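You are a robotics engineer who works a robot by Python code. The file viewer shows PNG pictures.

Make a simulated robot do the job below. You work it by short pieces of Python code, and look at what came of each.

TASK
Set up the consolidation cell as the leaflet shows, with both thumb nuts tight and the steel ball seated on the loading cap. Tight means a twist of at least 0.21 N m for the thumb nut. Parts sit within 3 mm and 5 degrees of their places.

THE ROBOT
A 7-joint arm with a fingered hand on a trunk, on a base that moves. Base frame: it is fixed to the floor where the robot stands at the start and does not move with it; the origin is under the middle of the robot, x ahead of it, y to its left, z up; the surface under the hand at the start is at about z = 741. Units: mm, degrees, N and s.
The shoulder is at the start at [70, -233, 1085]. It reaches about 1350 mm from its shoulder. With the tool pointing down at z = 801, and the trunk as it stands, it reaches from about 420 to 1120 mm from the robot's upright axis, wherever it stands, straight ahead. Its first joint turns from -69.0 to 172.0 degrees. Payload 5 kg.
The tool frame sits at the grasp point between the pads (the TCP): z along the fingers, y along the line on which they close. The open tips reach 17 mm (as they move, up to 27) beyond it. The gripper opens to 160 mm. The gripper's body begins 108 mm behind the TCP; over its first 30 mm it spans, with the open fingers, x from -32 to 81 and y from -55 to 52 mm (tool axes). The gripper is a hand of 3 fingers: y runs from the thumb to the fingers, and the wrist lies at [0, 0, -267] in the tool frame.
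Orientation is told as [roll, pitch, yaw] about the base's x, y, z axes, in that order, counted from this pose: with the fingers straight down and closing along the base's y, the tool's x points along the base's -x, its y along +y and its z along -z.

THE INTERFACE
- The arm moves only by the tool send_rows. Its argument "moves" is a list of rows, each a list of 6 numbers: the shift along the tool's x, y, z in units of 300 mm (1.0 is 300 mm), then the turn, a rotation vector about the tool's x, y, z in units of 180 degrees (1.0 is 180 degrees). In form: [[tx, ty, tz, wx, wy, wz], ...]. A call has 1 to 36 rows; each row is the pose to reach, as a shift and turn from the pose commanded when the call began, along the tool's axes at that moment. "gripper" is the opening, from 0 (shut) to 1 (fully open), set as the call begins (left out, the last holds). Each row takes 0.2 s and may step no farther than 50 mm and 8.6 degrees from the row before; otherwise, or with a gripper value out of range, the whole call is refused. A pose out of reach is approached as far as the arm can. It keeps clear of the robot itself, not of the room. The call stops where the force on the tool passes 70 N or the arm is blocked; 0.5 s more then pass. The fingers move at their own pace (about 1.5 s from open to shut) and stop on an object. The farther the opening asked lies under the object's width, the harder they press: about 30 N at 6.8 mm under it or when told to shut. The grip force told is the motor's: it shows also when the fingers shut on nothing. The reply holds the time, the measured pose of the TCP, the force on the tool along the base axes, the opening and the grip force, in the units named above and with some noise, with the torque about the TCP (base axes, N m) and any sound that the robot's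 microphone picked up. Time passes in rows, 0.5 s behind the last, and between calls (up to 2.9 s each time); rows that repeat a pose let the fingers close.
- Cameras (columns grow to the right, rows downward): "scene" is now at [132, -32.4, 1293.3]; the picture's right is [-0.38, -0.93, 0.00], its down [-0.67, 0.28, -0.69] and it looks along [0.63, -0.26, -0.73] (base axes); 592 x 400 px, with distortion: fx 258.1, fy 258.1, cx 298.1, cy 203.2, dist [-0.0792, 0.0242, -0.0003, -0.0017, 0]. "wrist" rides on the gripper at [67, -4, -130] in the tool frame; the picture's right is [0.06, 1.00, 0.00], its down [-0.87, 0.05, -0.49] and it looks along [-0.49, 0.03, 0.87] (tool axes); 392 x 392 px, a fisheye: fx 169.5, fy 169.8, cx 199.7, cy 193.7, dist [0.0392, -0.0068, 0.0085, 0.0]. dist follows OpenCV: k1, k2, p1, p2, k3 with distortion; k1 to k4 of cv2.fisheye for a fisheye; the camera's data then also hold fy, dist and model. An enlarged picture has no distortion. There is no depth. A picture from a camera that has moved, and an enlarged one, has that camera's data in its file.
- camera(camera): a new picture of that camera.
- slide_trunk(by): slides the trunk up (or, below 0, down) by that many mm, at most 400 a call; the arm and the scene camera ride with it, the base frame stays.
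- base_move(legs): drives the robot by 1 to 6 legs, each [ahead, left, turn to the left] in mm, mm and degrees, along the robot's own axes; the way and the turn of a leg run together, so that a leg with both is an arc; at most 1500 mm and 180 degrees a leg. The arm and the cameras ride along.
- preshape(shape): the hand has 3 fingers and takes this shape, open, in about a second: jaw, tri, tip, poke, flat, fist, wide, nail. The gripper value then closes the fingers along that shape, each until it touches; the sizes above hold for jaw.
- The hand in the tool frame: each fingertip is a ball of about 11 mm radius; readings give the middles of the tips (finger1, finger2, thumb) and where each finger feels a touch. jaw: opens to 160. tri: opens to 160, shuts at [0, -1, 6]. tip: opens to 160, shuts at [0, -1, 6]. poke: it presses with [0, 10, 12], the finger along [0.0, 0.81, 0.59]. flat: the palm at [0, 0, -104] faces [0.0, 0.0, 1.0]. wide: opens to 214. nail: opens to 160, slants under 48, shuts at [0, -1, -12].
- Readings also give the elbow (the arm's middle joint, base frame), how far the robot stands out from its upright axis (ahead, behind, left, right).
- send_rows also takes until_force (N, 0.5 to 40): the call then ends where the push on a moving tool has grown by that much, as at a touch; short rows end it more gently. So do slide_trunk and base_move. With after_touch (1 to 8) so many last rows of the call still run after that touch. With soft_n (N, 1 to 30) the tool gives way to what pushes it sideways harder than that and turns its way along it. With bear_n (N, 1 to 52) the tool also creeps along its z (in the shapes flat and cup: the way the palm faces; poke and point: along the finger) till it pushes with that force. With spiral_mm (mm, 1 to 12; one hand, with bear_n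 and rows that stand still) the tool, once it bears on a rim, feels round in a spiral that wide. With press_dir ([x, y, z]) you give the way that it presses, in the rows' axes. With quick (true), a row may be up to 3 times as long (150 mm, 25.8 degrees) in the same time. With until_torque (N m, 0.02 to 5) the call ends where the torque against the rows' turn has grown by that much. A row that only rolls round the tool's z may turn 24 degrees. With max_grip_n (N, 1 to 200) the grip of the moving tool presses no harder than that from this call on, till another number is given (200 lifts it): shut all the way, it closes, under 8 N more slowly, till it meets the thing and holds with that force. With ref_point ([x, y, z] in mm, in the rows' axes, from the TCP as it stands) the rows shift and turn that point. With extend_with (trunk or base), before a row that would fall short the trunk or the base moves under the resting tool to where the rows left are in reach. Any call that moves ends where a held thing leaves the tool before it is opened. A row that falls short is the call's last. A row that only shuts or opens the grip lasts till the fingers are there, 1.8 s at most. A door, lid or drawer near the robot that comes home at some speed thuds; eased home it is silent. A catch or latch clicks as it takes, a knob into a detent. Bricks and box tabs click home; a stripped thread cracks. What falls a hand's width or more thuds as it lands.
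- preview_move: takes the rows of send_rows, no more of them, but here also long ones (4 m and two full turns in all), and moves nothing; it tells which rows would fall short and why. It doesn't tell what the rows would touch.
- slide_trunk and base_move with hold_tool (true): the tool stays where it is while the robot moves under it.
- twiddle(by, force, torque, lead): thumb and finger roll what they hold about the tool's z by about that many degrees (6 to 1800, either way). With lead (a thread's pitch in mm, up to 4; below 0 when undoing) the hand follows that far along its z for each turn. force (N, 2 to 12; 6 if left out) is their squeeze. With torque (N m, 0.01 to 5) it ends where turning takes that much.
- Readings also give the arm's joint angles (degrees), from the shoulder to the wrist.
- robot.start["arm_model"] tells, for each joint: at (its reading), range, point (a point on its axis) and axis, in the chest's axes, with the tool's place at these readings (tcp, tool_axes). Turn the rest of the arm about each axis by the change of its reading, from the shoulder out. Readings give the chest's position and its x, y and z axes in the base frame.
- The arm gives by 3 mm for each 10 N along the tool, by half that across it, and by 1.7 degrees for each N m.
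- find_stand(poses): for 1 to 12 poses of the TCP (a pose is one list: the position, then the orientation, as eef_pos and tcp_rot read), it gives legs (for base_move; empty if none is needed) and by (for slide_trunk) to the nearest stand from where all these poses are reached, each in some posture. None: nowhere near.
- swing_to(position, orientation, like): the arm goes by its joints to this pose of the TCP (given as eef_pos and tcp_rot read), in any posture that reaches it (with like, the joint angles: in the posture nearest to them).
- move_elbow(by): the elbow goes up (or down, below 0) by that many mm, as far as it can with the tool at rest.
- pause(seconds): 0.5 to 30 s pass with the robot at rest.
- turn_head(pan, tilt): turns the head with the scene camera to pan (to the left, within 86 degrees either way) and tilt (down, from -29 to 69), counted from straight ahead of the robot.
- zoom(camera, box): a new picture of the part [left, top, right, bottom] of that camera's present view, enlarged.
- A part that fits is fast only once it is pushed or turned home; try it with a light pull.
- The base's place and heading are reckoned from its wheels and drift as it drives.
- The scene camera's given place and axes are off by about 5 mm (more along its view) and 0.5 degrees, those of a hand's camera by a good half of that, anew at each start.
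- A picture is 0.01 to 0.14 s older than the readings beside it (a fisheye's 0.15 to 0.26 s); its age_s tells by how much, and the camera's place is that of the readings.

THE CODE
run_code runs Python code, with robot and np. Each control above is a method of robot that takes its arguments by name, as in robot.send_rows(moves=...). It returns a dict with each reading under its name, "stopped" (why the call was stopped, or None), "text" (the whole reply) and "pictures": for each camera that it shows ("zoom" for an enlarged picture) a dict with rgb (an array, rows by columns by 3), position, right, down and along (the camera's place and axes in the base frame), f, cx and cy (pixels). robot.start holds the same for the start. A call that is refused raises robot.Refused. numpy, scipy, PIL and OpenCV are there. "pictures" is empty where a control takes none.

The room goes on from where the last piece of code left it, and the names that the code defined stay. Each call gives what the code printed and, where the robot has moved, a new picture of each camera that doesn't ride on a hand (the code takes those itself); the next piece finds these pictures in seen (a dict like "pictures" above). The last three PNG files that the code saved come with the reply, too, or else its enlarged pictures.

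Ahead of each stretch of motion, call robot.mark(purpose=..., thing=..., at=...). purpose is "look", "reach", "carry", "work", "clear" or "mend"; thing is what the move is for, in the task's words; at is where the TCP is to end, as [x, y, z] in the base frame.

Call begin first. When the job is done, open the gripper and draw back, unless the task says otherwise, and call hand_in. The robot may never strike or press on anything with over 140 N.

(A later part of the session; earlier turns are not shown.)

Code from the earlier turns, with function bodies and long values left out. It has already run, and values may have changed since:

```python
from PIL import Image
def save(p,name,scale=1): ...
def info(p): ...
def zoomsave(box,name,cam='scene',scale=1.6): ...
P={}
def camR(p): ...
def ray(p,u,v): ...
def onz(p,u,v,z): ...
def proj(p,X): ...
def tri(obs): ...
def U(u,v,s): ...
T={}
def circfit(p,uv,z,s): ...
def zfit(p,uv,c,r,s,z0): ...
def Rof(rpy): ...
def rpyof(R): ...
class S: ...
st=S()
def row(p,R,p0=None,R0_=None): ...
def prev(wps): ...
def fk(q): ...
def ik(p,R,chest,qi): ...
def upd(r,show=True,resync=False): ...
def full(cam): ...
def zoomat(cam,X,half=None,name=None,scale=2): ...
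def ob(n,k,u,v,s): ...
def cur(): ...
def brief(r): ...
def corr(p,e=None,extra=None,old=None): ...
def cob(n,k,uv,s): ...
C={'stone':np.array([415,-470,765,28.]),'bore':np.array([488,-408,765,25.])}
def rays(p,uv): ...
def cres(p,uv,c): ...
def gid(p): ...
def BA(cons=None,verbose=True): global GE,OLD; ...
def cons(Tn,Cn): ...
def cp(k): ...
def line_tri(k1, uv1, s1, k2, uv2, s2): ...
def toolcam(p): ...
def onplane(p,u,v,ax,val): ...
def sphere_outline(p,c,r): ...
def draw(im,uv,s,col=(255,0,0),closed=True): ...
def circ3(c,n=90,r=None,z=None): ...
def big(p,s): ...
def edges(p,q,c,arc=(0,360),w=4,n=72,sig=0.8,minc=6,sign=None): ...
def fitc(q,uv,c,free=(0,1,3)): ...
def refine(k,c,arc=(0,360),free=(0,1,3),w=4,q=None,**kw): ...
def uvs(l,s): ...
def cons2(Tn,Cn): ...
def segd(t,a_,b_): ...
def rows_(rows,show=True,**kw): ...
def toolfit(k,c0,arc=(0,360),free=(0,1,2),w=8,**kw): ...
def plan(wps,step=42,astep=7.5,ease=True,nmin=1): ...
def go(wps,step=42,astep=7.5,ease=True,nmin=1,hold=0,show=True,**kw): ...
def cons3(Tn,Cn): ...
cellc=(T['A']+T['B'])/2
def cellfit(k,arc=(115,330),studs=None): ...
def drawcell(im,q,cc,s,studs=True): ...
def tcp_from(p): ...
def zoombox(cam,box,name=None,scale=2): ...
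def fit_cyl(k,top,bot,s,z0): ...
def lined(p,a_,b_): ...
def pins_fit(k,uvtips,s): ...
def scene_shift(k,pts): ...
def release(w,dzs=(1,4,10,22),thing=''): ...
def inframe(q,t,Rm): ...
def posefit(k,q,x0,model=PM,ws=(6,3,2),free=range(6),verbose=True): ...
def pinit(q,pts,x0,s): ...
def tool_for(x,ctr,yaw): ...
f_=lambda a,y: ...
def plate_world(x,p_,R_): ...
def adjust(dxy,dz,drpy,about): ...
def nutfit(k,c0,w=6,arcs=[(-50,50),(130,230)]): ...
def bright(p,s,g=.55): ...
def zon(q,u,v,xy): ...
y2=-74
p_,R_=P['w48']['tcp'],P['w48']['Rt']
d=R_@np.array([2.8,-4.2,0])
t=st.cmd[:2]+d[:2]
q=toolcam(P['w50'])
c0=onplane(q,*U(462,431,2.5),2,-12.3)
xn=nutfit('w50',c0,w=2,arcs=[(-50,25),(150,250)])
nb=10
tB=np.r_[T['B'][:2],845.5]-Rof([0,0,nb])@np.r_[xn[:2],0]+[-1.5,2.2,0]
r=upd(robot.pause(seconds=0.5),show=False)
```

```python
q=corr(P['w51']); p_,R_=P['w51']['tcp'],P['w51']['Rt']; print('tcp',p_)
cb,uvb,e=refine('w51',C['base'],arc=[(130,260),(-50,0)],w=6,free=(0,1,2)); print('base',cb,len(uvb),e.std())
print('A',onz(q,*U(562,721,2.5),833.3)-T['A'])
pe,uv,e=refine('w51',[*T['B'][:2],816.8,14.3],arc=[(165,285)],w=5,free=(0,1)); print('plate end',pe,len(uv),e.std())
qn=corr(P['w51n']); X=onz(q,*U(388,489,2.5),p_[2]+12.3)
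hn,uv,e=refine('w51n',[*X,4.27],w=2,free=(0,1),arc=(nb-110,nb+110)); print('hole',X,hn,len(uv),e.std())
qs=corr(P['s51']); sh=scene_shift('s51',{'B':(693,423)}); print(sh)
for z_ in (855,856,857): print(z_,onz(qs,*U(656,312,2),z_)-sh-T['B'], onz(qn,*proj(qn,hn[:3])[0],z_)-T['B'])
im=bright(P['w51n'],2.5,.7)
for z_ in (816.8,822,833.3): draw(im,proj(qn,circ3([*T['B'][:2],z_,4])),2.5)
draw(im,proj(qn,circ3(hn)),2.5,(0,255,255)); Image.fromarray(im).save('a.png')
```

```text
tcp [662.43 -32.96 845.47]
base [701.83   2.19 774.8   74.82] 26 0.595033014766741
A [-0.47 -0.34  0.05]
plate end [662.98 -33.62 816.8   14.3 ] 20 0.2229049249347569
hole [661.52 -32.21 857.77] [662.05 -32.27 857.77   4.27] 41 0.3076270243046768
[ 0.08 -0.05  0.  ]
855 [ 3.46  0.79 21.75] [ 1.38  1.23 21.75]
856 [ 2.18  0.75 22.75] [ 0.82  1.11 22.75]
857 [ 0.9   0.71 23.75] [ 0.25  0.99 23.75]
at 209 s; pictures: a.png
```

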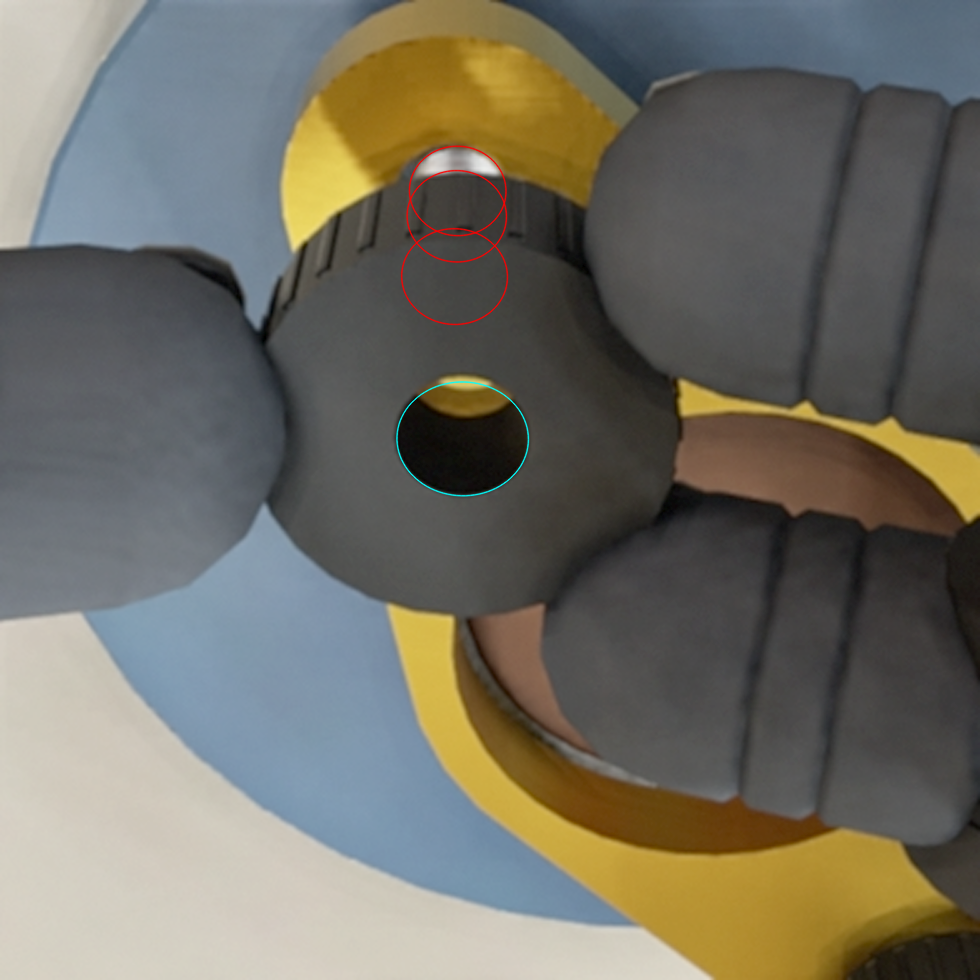

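```python
t=st.cmd[:2]+[0,-.6]
r=go([(np.r_[t,841],nb),(np.r_[t,821],nb)],step=1.8,ease=False,until_force=2.2)
P['w52n']=zoombox('wrist',[160,160,240,240]); Image.fromarray(bright(P['w52n'],2.5,.7)).save('a.png')
P['s52']=zoomat('scene',[680,-15,828],half=36); Image.fromarray(bright(P['s52'],2,.75)).save('b.png')
print(P['w52n']['tcp'])
```

```text
14 rows; cmd [661.5  -32.21 823.6    0.     0.    10.  ] err [ 1.   -1.09 -0.   -0.3  -0.1  -0.1 ]
{'stopped': "stopped in row 13: the force on the tool changed by as much as was asked; the commanded pose now lies on the row's line, as far along as the tool got", 'time_s': 212.4, 'eef_pos': [662.5, -33.3, 823.6], 'tcp_rot': [-0.3, -0.1, 9.9], 'contact_force': [-0.9, -0.7, 0.3], 'moment': [0.04, -0.03, -0.02], 'width': 17.0, 'grasp_force': 5.8, 'fingertips': [[14.5, 17.3, -11.2], [-14.5, 18.0, -12.6], [0.7, -22.6, -13.2]], 'touch': [[11.1, 10.3, -10.9], [-8.9, 10.8, -12.2], [0.5, -11.6, -12.1]], "joints allow a turn about the tool's z of": [110.0, -180.0], 'stopped in row 13': "the force on the tool changed by as much as was asked; the commanded pose now lies on the row's line, as far along as the tool got"}
  q [119.0, -3.8, -112.4, 98.2, -62.1, 25.0, 69.4] chest [-18.4, 1.8, 1084.8]
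[662.86 -35.2  824.32]
at 212 s; pictures: scene, a.png, b.png
```

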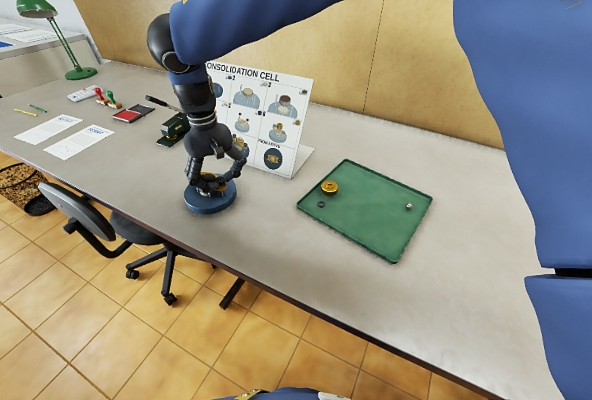

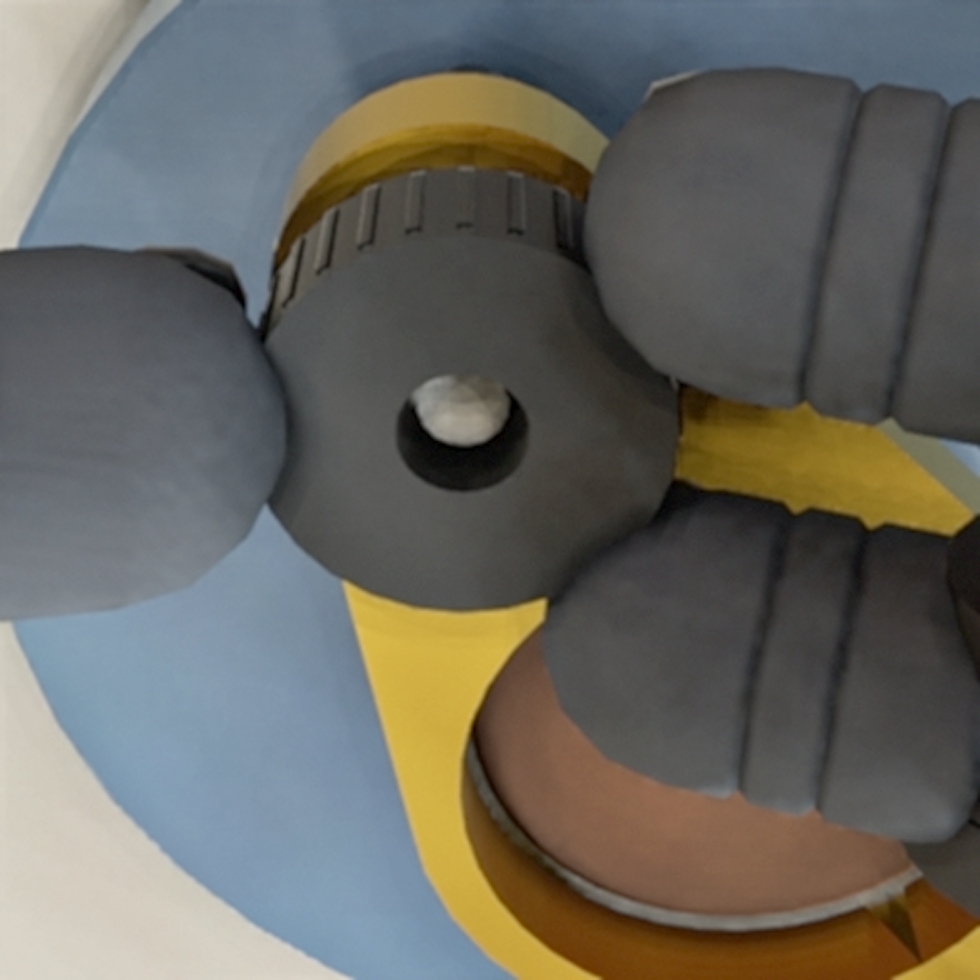

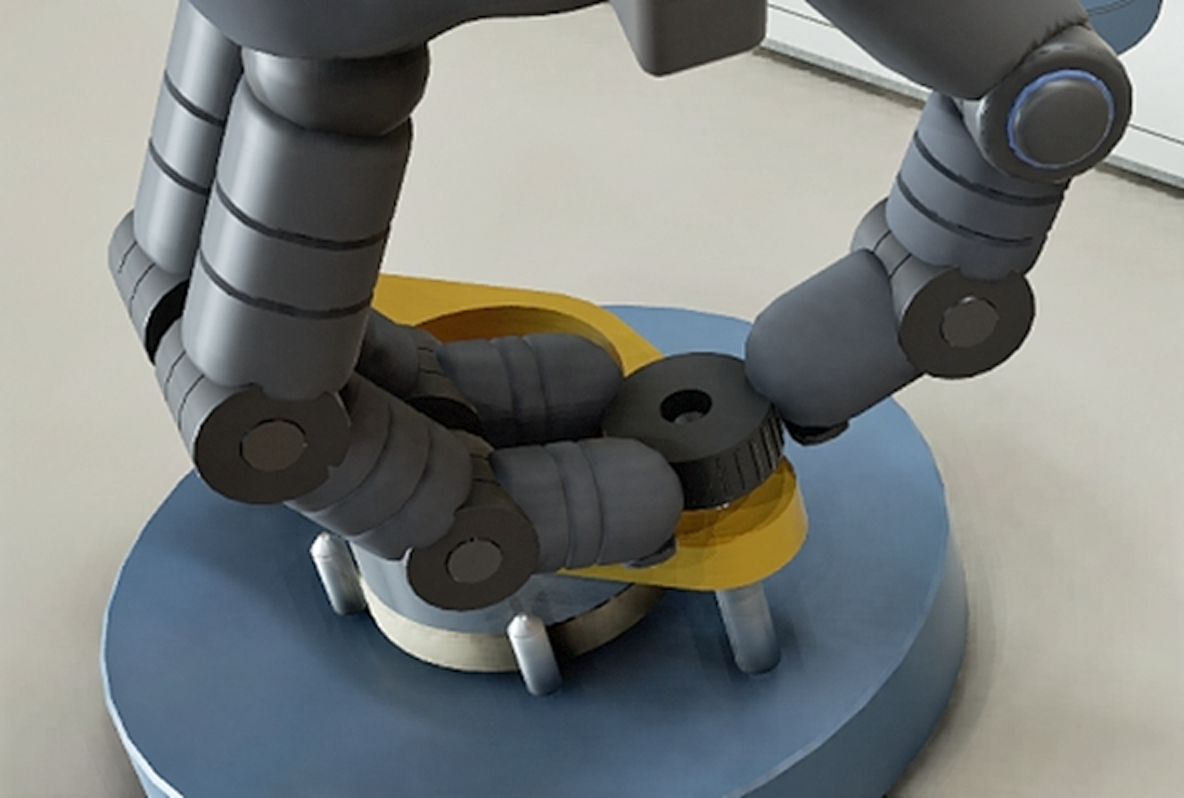

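```python
robot.mark(purpose='work',thing='thumb nut',at=[662.5,-33,817.4])
r=upd(robot.twiddle(by=1320,force=6,torque=0.1,lead=1.6))
P['w53n']=zoombox('wrist',[160,160,240,240]); Image.fromarray(bright(P['w53n'],2.5)).save('a.png')
P['s53']=zoomat('scene',[690,-5,828],half=40); Image.fromarray(bright(P['s53'],2,.7)).save('b.png')
```

```text
time_s: 271.7
eef_pos: [661.4, -32.8, 819.3]
tcp_rot: [0.4, 0.0, -80.8]
contact_force: [1.1, -0.6, -0.8]
mean force: [-0.3, 0.23, 0.3]
moment: [0.0, 0.0, 0.0]
width: 24.6
grasp_force: 0.0
shape: nail
fingertips: [[15.4, 23.8, -11.5], [-14.7, 22.8, -10.8], [-0.2, -25.1, -13.5]]
joint angles: [103.7, -0.5, -94.5, 95.8, -83.8, 12.6, 154.1]
elbow: [464.6, -412.7, 1215.0]
trunk travel left (down, up): [-476.0, 464.0]
robot x, y, heading: [-23.9, 0.6, -23.3]
stands out: [730.0, 280.0, 314.0, 304.0]
chest position: [-18.3, 1.4, 1086.1]
chest axes: [[0.9188, -0.3948, -0.0048], [0.3948, 0.9188, 0.0009], [0.0041, -0.0027, 1.0]]
head pan, tilt: [2.9, 46.5]
fingers rolled: 990.0
strokes: 7
at 272 s; pictures: scene, a.png, b.png
```

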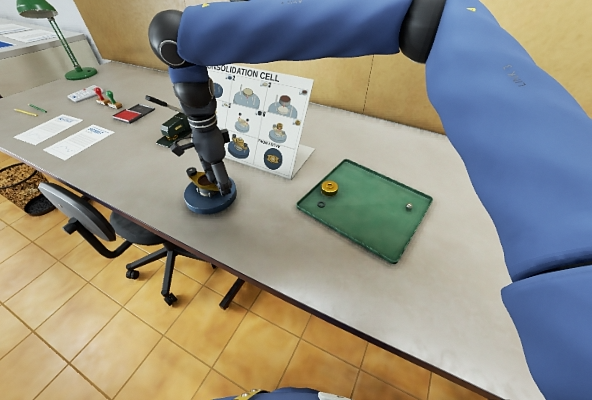

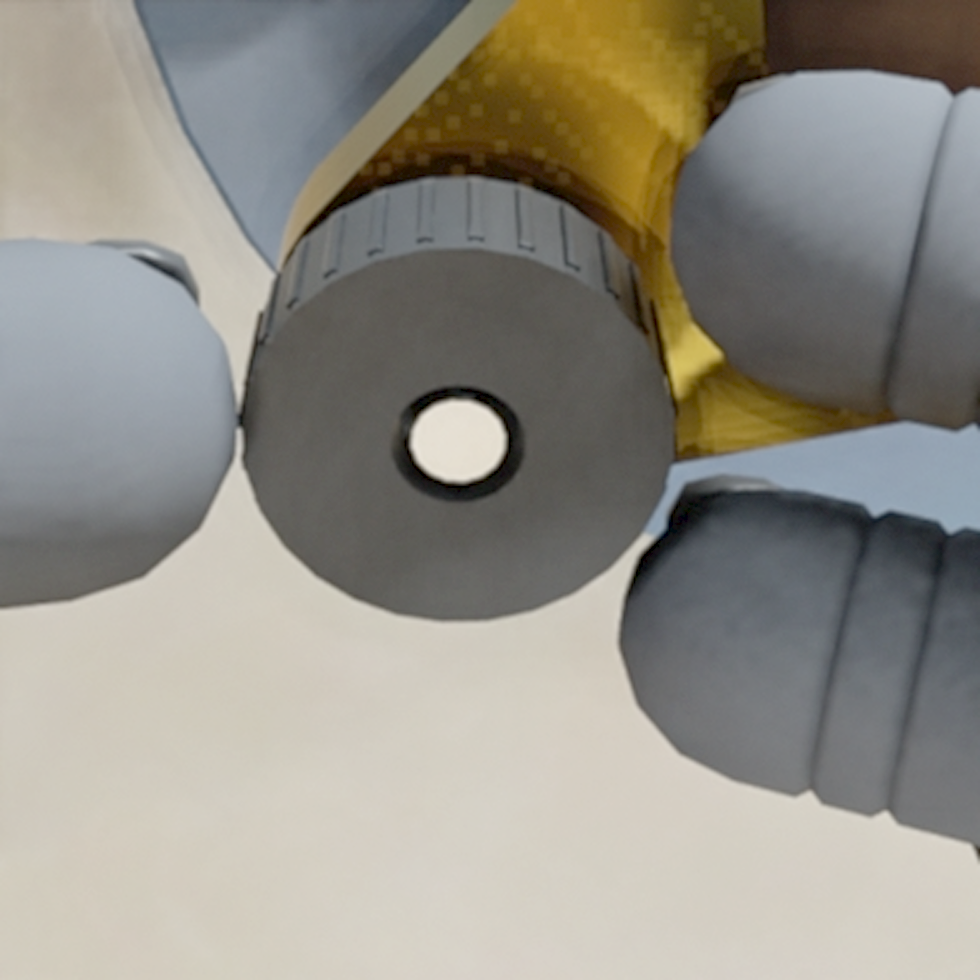

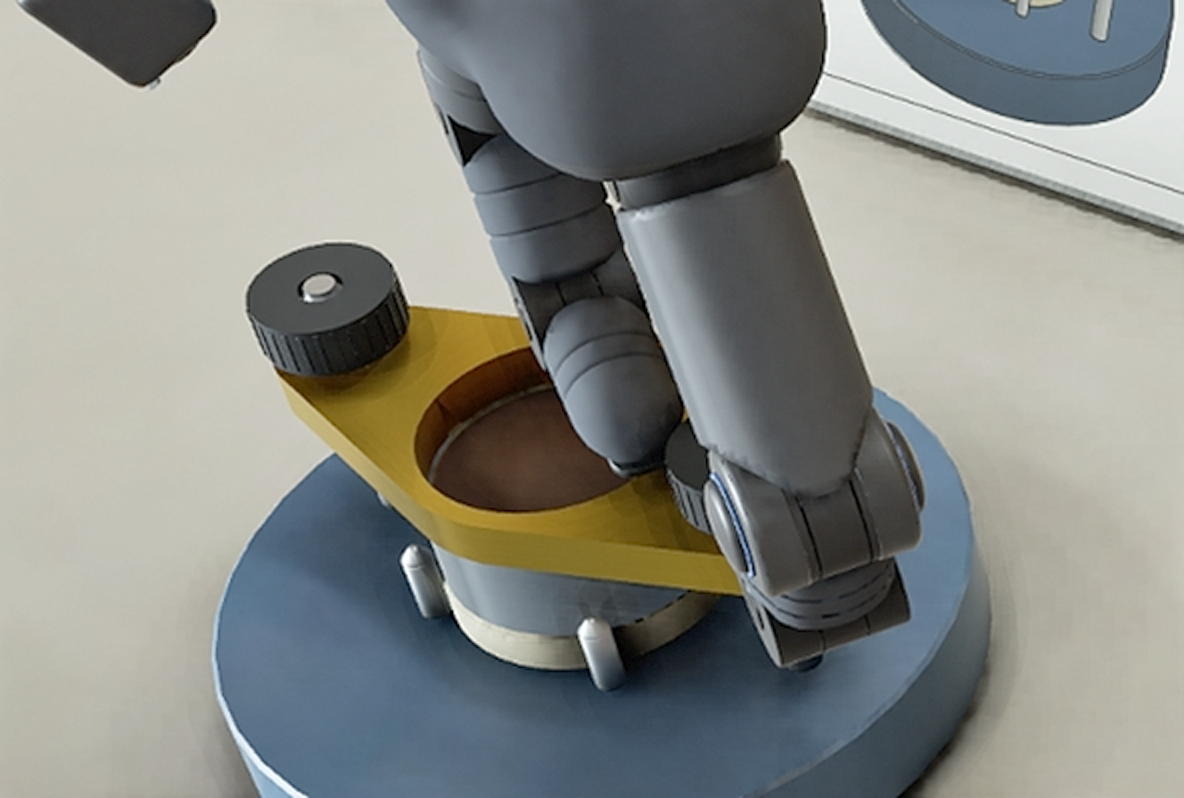

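```python
r=upd(robot.twiddle(by=600,force=10,torque=0.3,lead=1.1))
P['w54n']=zoombox('wrist',[160,160,240,240]); Image.fromarray(bright(P['w54n'],2.5)).save('a.png')
P['s54']=zoomat('scene',[690,-5,828],half=40); Image.fromarray(bright(P['s54'],2,.7)).save('b.png')
```

```text
time_s: 317.8
eef_pos: [660.9, -31.4, 817.7]
tcp_rot: [-0.1, -0.8, 38.6]
contact_force: [-0.1, -0.5, -0.1]
mean force: [0.35, 0.34, 0.01]
moment: [-0.01, -0.05, 0.0]
width: 24.9
grasp_force: 0.1
shape: nail
fingertips: [[15.2, 22.5, -12.1], [-14.7, 22.8, -10.8], [0.0, -24.8, -13.8]]
joint angles: [105.1, -0.2, -96.5, 96.6, -81.1, 13.4, 35.2]
elbow: [464.5, -416.4, 1230.0]
trunk travel left (down, up): [-476.0, 464.0]
robot x, y, heading: [-23.9, 0.6, -23.3]
stands out: [729.0, 280.0, 300.0, 304.0]
chest position: [-18.0, 1.6, 1087.3]
chest axes: [[0.9188, -0.3948, -0.0048], [0.3948, 0.9188, 0.0009], [0.0041, -0.0027, 1.0]]
head pan, tilt: [2.9, 46.5]
fingers rolled: 600.0
strokes: 5
at 318 s; pictures: scene, a.png, b.png
```

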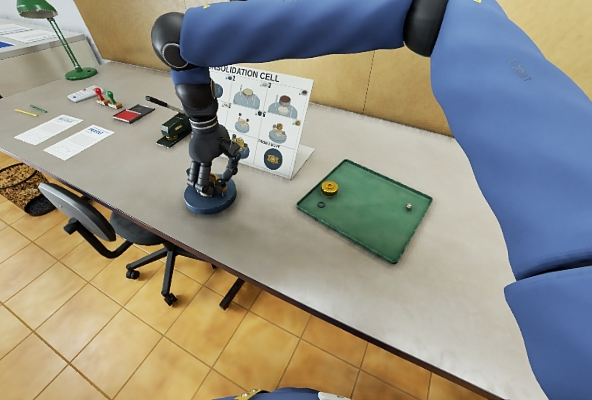

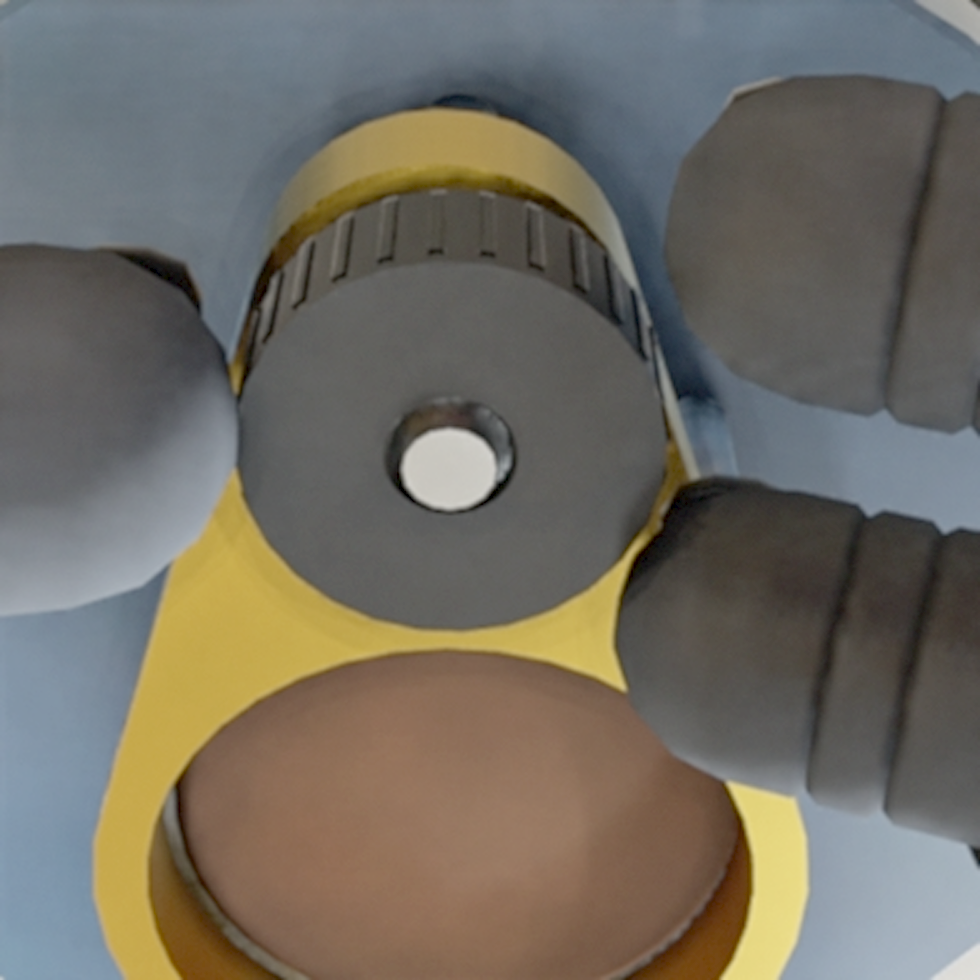

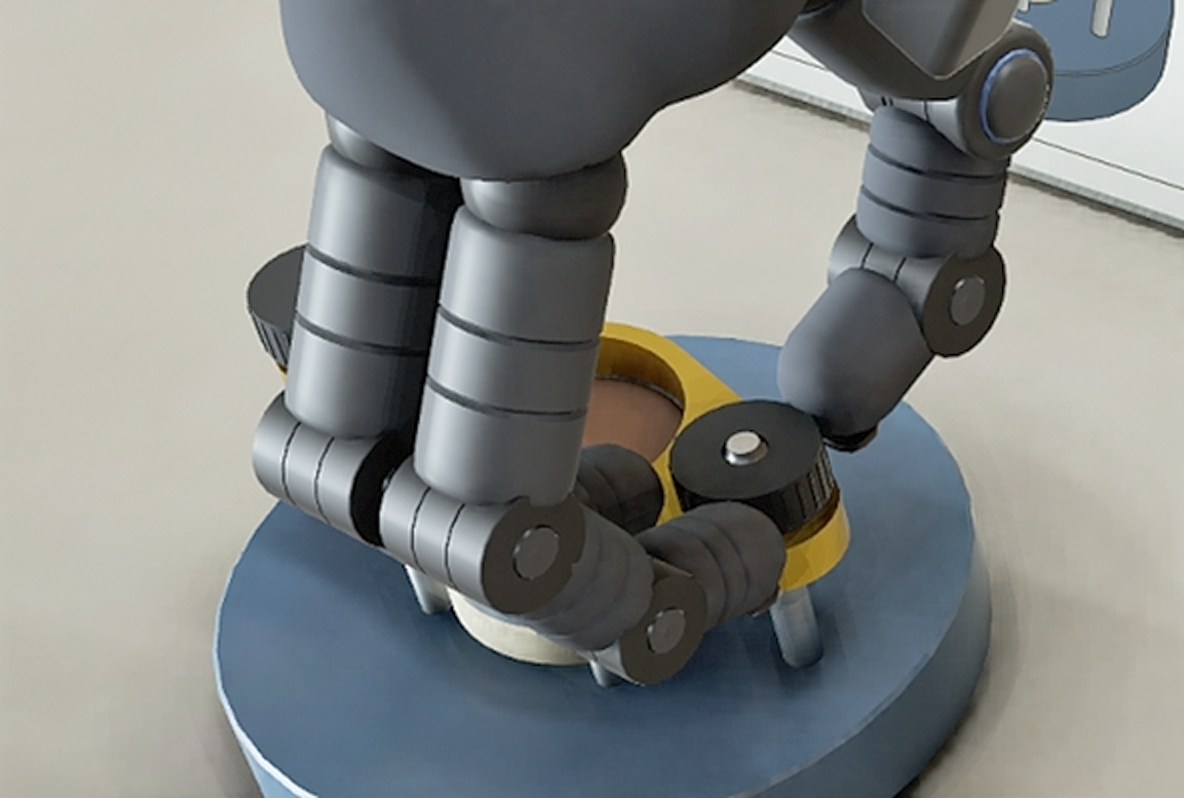

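```python
qs=corr(P['s54']); sh=scene_shift('s54',{'B':(744,440)}); print(sh)
c_,uv,e=refine('s54',[*(T['B']+sh)[:2],831.5,14],arc=[(-100,-50),(0,80)],free=(2,),w=5); print('nut B top',c_,len(uv),e.std())
c_,uv,e=refine('s54',[*(cellc+sh)[:2]+[.4,-.4],817,25.2],arc=(-70,-15),free=(2,),w=4); print('plate top',c_,len(uv),e.std())
qs=corr(P['s53']); sh=scene_shift('s53',{'A':(319,285)}); print(sh)
c_,uv,e=refine('s53',[*(T['A']+sh)[:2],832.5,14],arc=[(-70,70)],free=(2,),w=5); print('nut A top',c_,len(uv),e.std())
c_,uv,e=refine('s53',[*(cellc+sh)[:2]+[.4,-.4],817,25.2],arc=(110,200),free=(2,),w=4); print('plate top',c_,len(uv),e.std())
P['w54']=zoombox('wrist',[130,150,280,300]); Image.fromarray(bright(P['w54'],2.5,.75)).save('a.png')
```

```text
[ 0.51 -0.17  0.  ]
nut B top [662.75 -33.34 831.42  14.  ] 17 0.6286269844912005
plate top [701.36   1.53 817.32  25.2 ] 9 0.06815240347123605
[0.24 0.04 0.  ]
nut A top [738.9   37.41 832.77  14.  ] 28 0.12988586475224587
plate top [701.09   1.74 817.08  25.2 ] 18 0.1854720803824305
at 318 s; pictures: a.png
```

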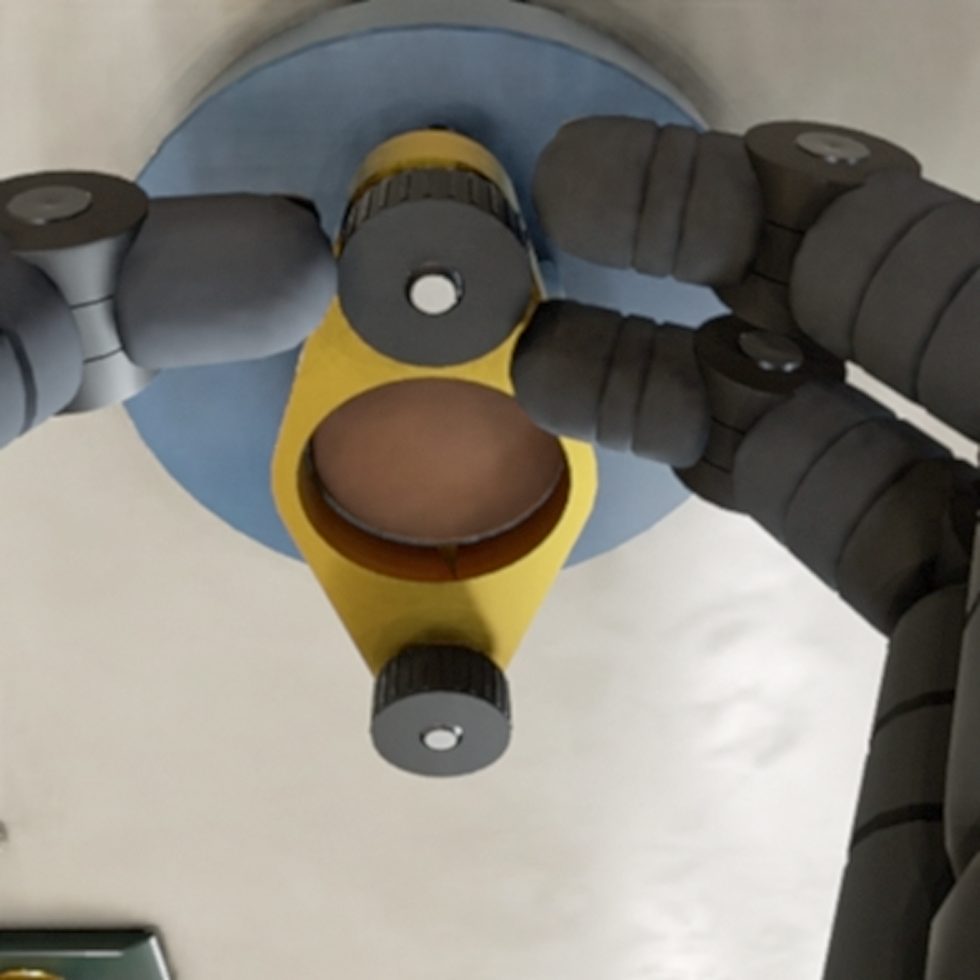

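```python
st.cmd=np.array([660.4,-30.4,817.7,0,-.5,38.8])
robot.mark(purpose='reach',thing='thumb nut',at=[739,37,817])
c=st.cmd.copy(); dAB=T['A']-T['B']
r=go([(c[:3]+[1,-1,3],[0,-.4,39]),(c[:3]+[1.5,-1,24],[0,-.2,39]),(c[:3]+dAB*.5+[1,-1,34],41),(c[:3]+dAB+[1.2,-1.2,25],42)],step=20,gripper=33/160)
r=upd(robot.pause(seconds=0.5),show=False)
P['w55']=zoombox('wrist',[150,130,250,230]); Image.fromarray(bright(P['w55'],2.5,.7)).save('a.png')
P['s55']=zoomat('scene',[690,-5,828],half=40); Image.fromarray(bright(P['s55'],2,.7)).save('b.png')
```

```text
8 rows; cmd [738.02  38.94 842.7    0.     0.    42.  ] err [ 1.28 -1.54 -0.2  -0.1   0.   -0.2 ]
{'stopped': None, 'time_s': 319.9, 'eef_pos': [739.3, 37.4, 842.5], 'tcp_rot': [-0.1, 0.0, 41.8], 'contact_force': [-0.5, -0.7, -0.3], 'moment': [0.01, -0.01, 0.0], 'width': 31.3, 'grasp_force': 0.1, 'fingertips': [[14.8, 27.0, -12.4], [-14.8, 27.1, -12.4], [-0.3, -28.1, -14.1]], "joints allow a turn about the tool's z of": [140.0, -120.0]}
  q [116.2, -12.7, -109.6, 80.8, -68.6, 28.9, 29.6] chest [-18.5, 1.6, 1085.4]
at 320 s; pictures: scene, a.png, b.png
```

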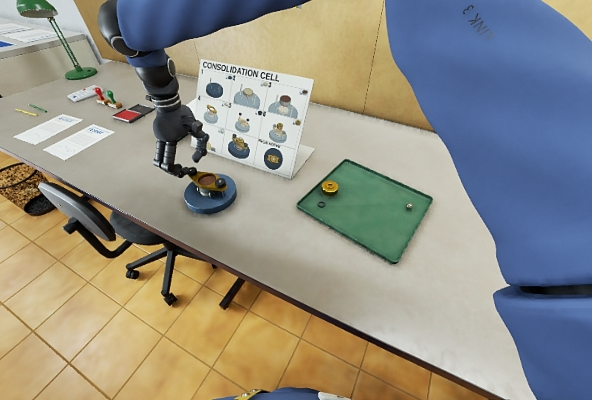

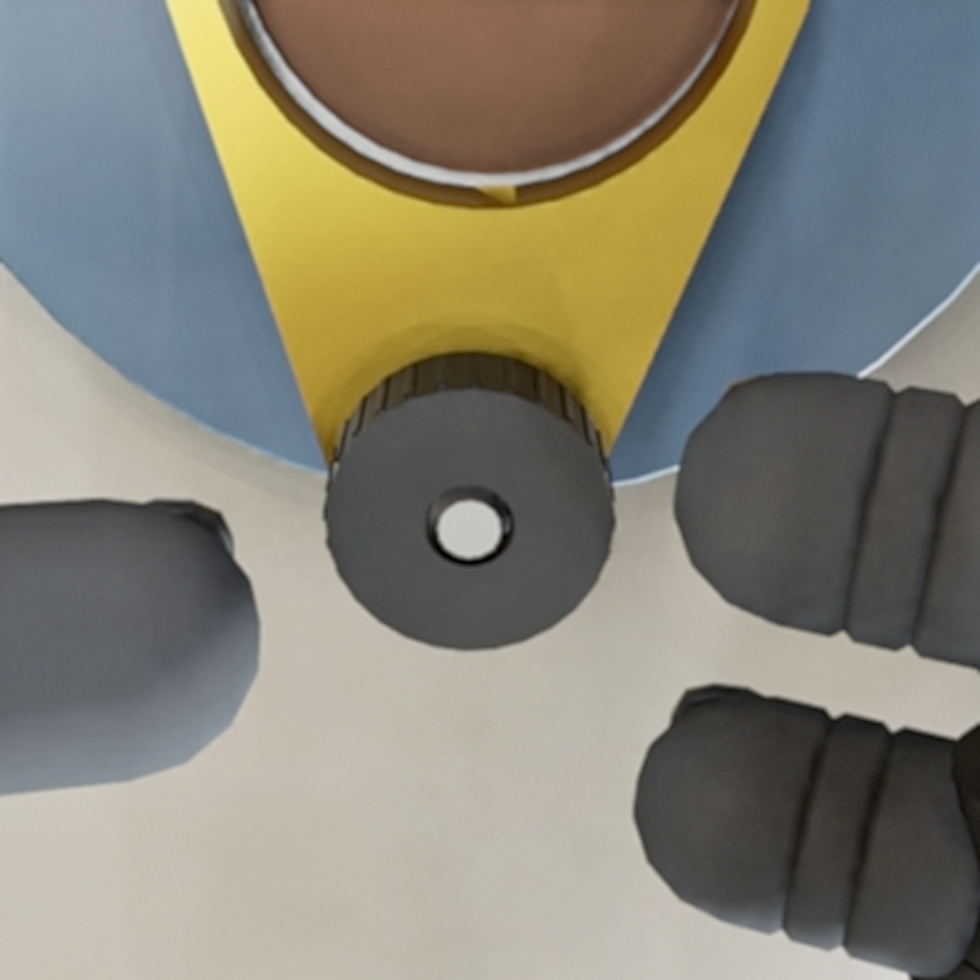

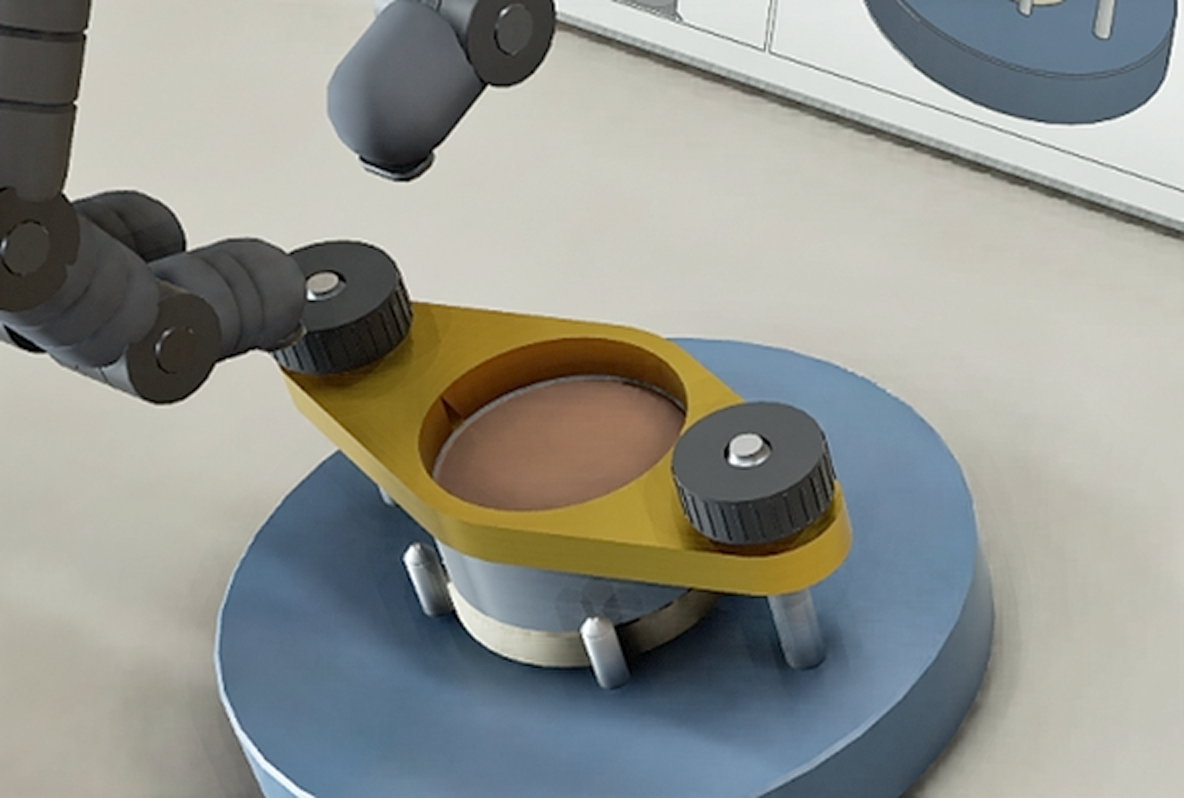

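```python
q=toolcam(P['w55']); p_,R_=P['w55']['tcp'],P['w55']['Rt']
c0=onplane(q,*U(470,524,2.5),2,p_[2]-832.6); xn=nutfit('w55',c0,w=2); print(c0,p_)
d=R_@np.array([xn[0]-.3,xn[1]-1.2,0]); t=st.cmd[:2]+d[:2]
r=go([(np.r_[t,834],42),(np.r_[t,817.4],42)],step=5,ease=False,until_force=3)
robot.mark(purpose='work',thing='thumb nut',at=[739,37,817])
r=upd(robot.twiddle(by=600,force=10,torque=0.3,lead=0.3))
P['w56n']=zoombox('wrist',[160,160,240,240]); Image.fromarray(bright(P['w56n'],2.5)).save('a.png')
P['s56']=zoomat('scene',[690,-5,828],half=40); Image.fromarray(bright(P['s56'],2,.7)).save('b.png')
```

```text
w55 [ 0.59  0.56 11.42  0.    0.    0.  ] [(39, -0.08), (33, 0.64)] 0.4012195135313536
[ 0.89  0.62 11.16] [740.12  37.16 843.76]
6 rows; cmd [738.23  38.27 817.4    0.     0.    42.  ] err [ 0.57 -2.07  0.3   0.   -0.1  -0.2 ]
{'stopped': None, 'time_s': 322.4, 'eef_pos': [738.8, 36.2, 817.7], 'tcp_rot': [0.0, -0.1, 41.8], 'contact_force': [-0.5, -0.1, 0.5], 'moment': [-0.03, 0.02, 0.0], 'width': 31.3, 'grasp_force': 0.1, 'fingertips': [[14.8, 27.0, -12.4], [-14.8, 27.1, -12.4], [-0.3, -28.1, -14.1]], "joints allow a turn about the tool's z of": [140.0, -120.0]}
  q [114.4, -12.8, -110.4, 81.2, -67.7, 27.0, 30.0] chest [-18.7, 1.6, 1085.3]
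time_s: 354.8
eef_pos: [737.7, 36.9, 815.5]
tcp_rot: [0.5, -0.6, 69.0]
contact_force: [0.2, 0.5, -0.4]
mean force: [0.03, -0.33, 0.34]
moment: [-0.04, -0.01, 0.0]
width: 25.8
grasp_force: 0.0
shape: nail
fingertips: [[14.9, 22.6, -12.5], [-14.7, 23.3, -10.9], [0.2, -24.9, -13.3]]
joint angles: [110.2, -11.5, -105.2, 80.1, -73.7, 23.0, -0.1]
elbow: [480.1, -303.5, 1266.5]
trunk travel left (down, up): [-476.0, 464.0]
robot x, y, heading: [-23.9, 0.6, -23.3]
stands out: [777.0, 280.0, 373.0, 315.0]
chest position: [-18.6, 1.5, 1085.3]
chest axes: [[0.9188, -0.3948, -0.0048], [0.3948, 0.9188, 0.0001], [0.0044, -0.002, 1.0]]
head pan, tilt: [2.9, 46.5]
fingers rolled: 146.0
strokes: 5
stopped: the twist at the wrist rose to the torque asked for
at 355 s; pictures: scene, a.png, b.png
```

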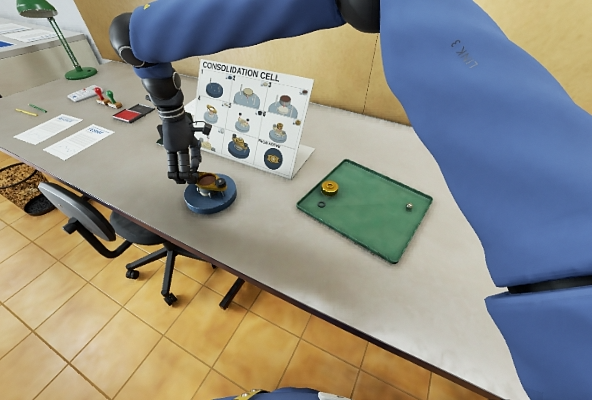

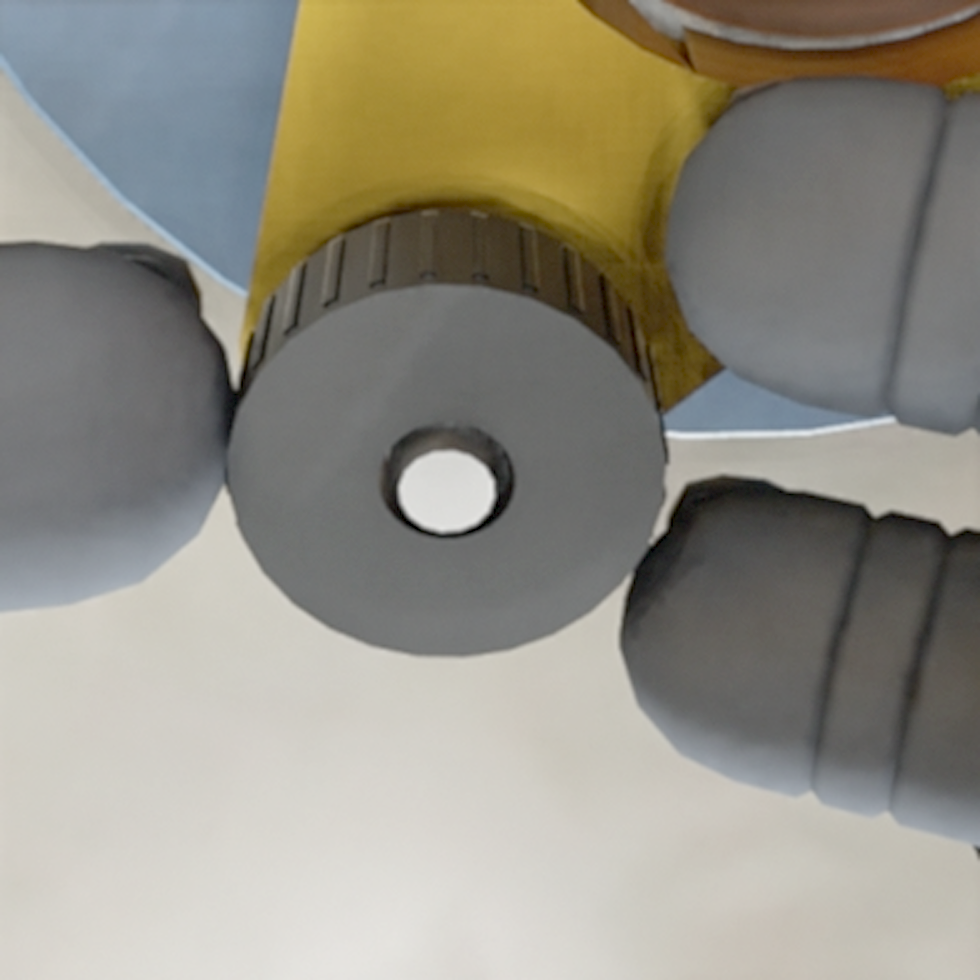

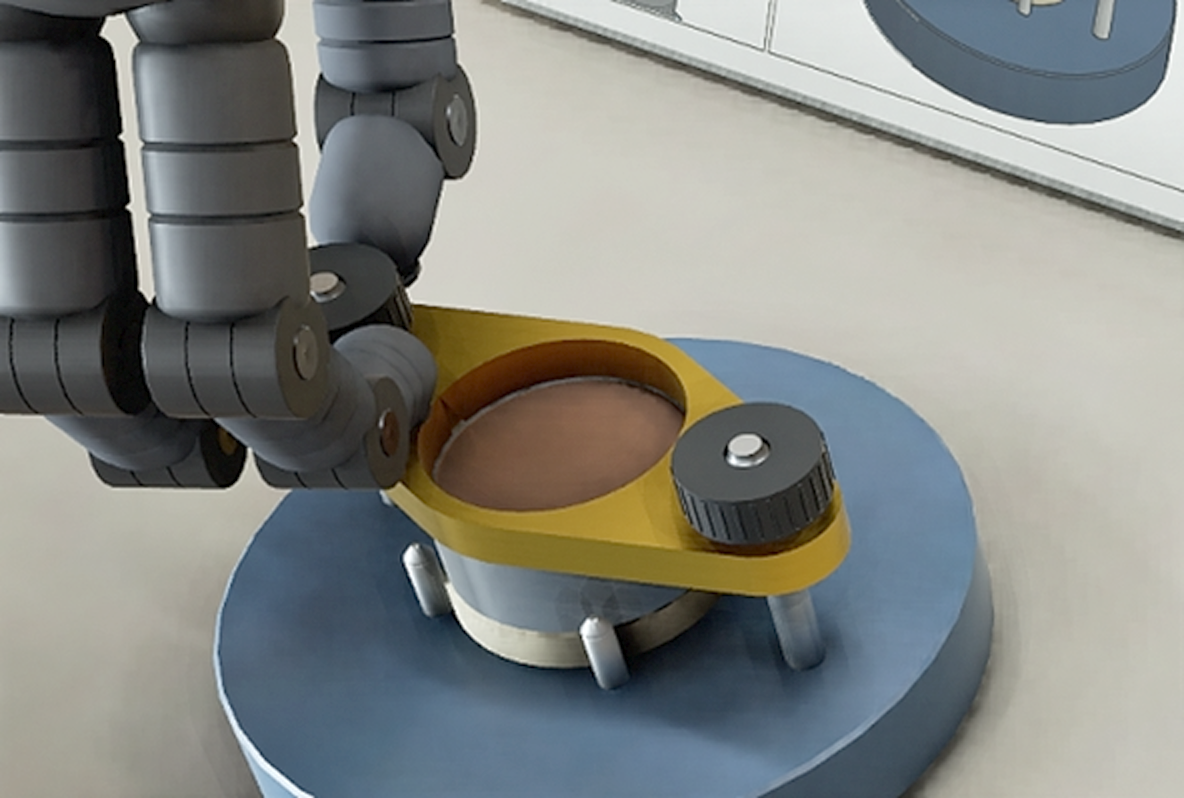

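```python
st.cmd=np.array([737.0,38.6,815.5,.3,-.4,69.2])
robot.mark(purpose='reach',thing='thumb nut',at=[662,-33,818])
c=st.cmd.copy(); tB=np.array([661.6,-32.2,0])
r=go([(c[:3]+[1.5,-.5,3],[.2,-.3,69]),(c[:3]+[1.5,-.5,26],[0,-.1,66]),(c[:3]-dAB*.5+[1,-.5,36],52),(tB+[0,0,843],42)],step=20,gripper=33/160)
r=upd(robot.pause(seconds=0.5),show=False)
P['w57']=zoombox('wrist',[150,130,250,230]); Image.fromarray(bright(P['w57'],2.5,.7)).save('a.png')
q=toolcam(P['w57']); p_,R_=P['w57']['tcp'],P['w57']['Rt']
c0=R_.T@(np.r_[T['B'][:2],831.5]-p_); xn=nutfit('w57',c0,w=8); print(c0,p_)
im=bright(P['w57'],2.5,.7); draw(im,proj(q,circ3([*xn[:3],14])),2.5); Image.fromarray(im).save('a.png')
```

```text
8 rows; cmd [661.6 -32.2 843.    0.    0.   42. ] err [-0.1 -2.  -1.5  0.4 -0.1  0.3]
{'stopped': None, 'time_s': 357.4, 'eef_pos': [661.5, -34.2, 841.5], 'tcp_rot': [0.4, -0.1, 42.3], 'contact_force': [0.9, 0.6, 0.0], 'moment': [-0.01, 0.04, 0.02], 'width': 31.2, 'grasp_force': 0.0, 'fingertips': [[15.1, 26.6, -12.5], [-15.3, 26.2, -12.0], [-0.3, -27.9, -12.5]], "joints allow a turn about the tool's z of": [140.0, -220.0]}
  q [116.2, -1.9, -106.9, 97.5, -68.6, 23.7, 34.4] chest [-18.5, 0.8, 1085.3]
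w57 [-0.72  0.94 10.49  0.    0.    0.  ] [(33, -0.03), (20, 0.4)] 0.5672762841926505
[-0.06  1.81 11.1 ] [663.44 -34.63 842.58]
at 358 s; pictures: scene, a.png
```

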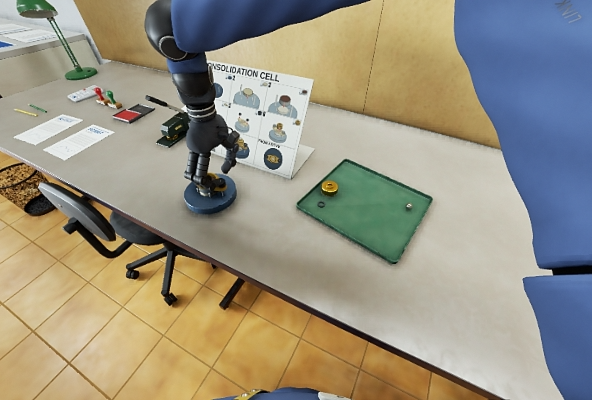

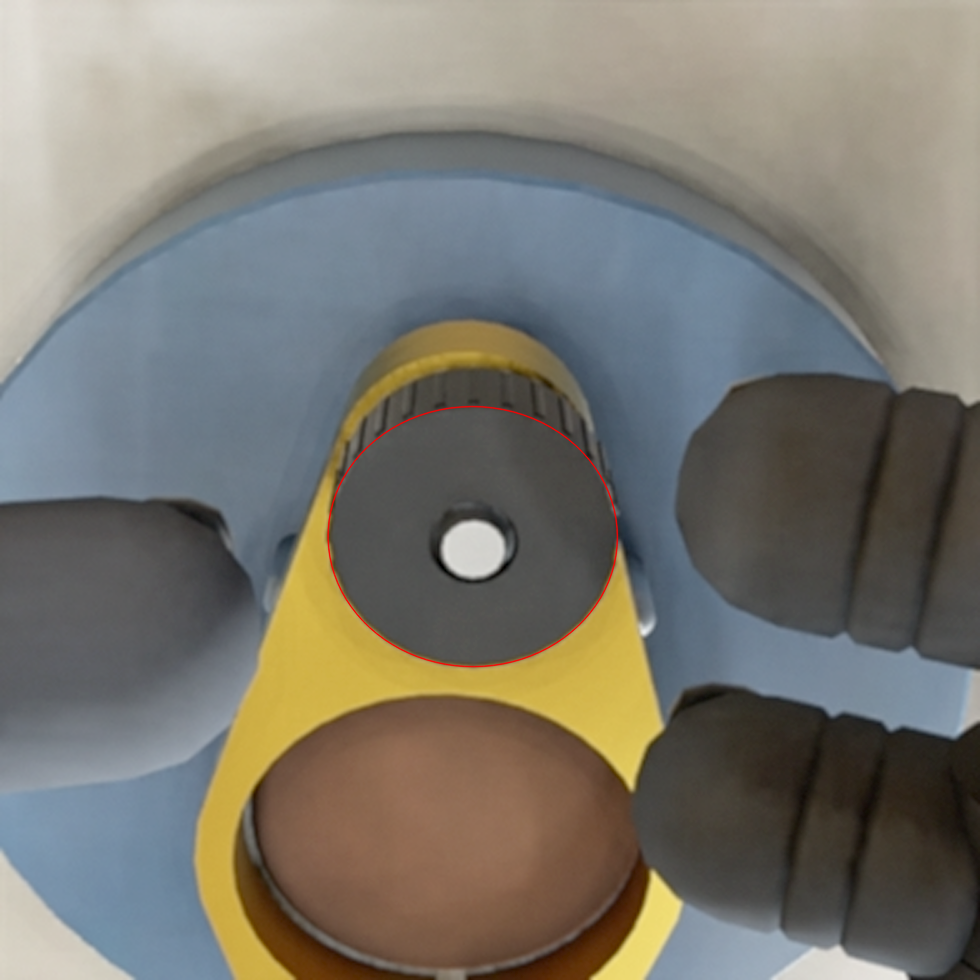

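```python
d=R_@np.array([xn[0]-.3,xn[1]-1.2,0]); t=st.cmd[:2]+d[:2]
r=go([(np.r_[t,834],42),(np.r_[t,818.2],42)],step=5,ease=False,until_force=3)
P['w58a']=zoombox('wrist',[160,160,240,240])
robot.mark(purpose='work',thing='thumb nut',at=[662,-33,817])
r=upd(robot.twiddle(by=240,force=10,torque=0.3,lead=0.2))
P['w58n']=zoombox('wrist',[160,160,240,240]); Image.fromarray(bright(P['w58n'],2.5)).save('a.png')
P['s58']=zoomat('scene',[690,-5,828],half=40); Image.fromarray(bright(P['s58'],2,.7)).save('b.png')
```

```text
5 rows; cmd [662.52 -31.7  818.2    0.     0.    42.  ] err [ 0.48 -1.1   0.7   0.5  -0.1   0.4 ]
{'stopped': None, 'time_s': 359.3, 'eef_pos': [663.0, -32.8, 818.9], 'tcp_rot': [0.5, -0.1, 42.4], 'contact_force': [-0.5, 0.2, 0.1], 'moment': [0.0, 0.03, 0.05], 'width': 31.2, 'grasp_force': 0.2, 'fingertips': [[15.1, 26.6, -12.5], [-15.3, 26.2, -12.0], [-0.3, -27.9, -12.5]], "joints allow a turn about the tool's z of": [140.0, -220.0]}
  q [114.9, -2.5, -108.2, 97.4, -67.4, 22.3, 34.7] chest [-19.0, 2.9, 1086.3]
time_s: 379.1
eef_pos: [656.3, -35.5, 825.2]
tcp_rot: [0.2, 0.4, -18.0]
contact_force: [0.2, 0.3, -0.6]
mean force: [-2.01, 2.14, 0.99]
moment: [0.03, 0.01, 0.03]
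width: 26.1
grasp_force: 0.0
shape: nail
fingertips: [[14.9, 23.2, -11.7], [-15.3, 23.6, -10.6], [-1.1, -24.0, -12.5]]
joint angles: [104.5, -0.1, -94.9, 96.2, -83.4, 13.9, 91.2]
elbow: [462.3, -418.0, 1226.5]
trunk travel left (down, up): [-477.0, 463.0]
robot x, y, heading: [-23.9, 0.6, -23.3]
stands out: [698.0, 280.0, 320.0, 303.0]
chest position: [-19.0, 2.7, 1086.4]
chest axes: [[0.9188, -0.3947, -0.0048], [0.3948, 0.9188, 0.0009], [0.0041, -0.0027, 1.0]]
head pan, tilt: [2.9, 46.5]
fingers rolled: 240.0
strokes: 3
at 379 s; pictures: scene, a.png, b.png
```

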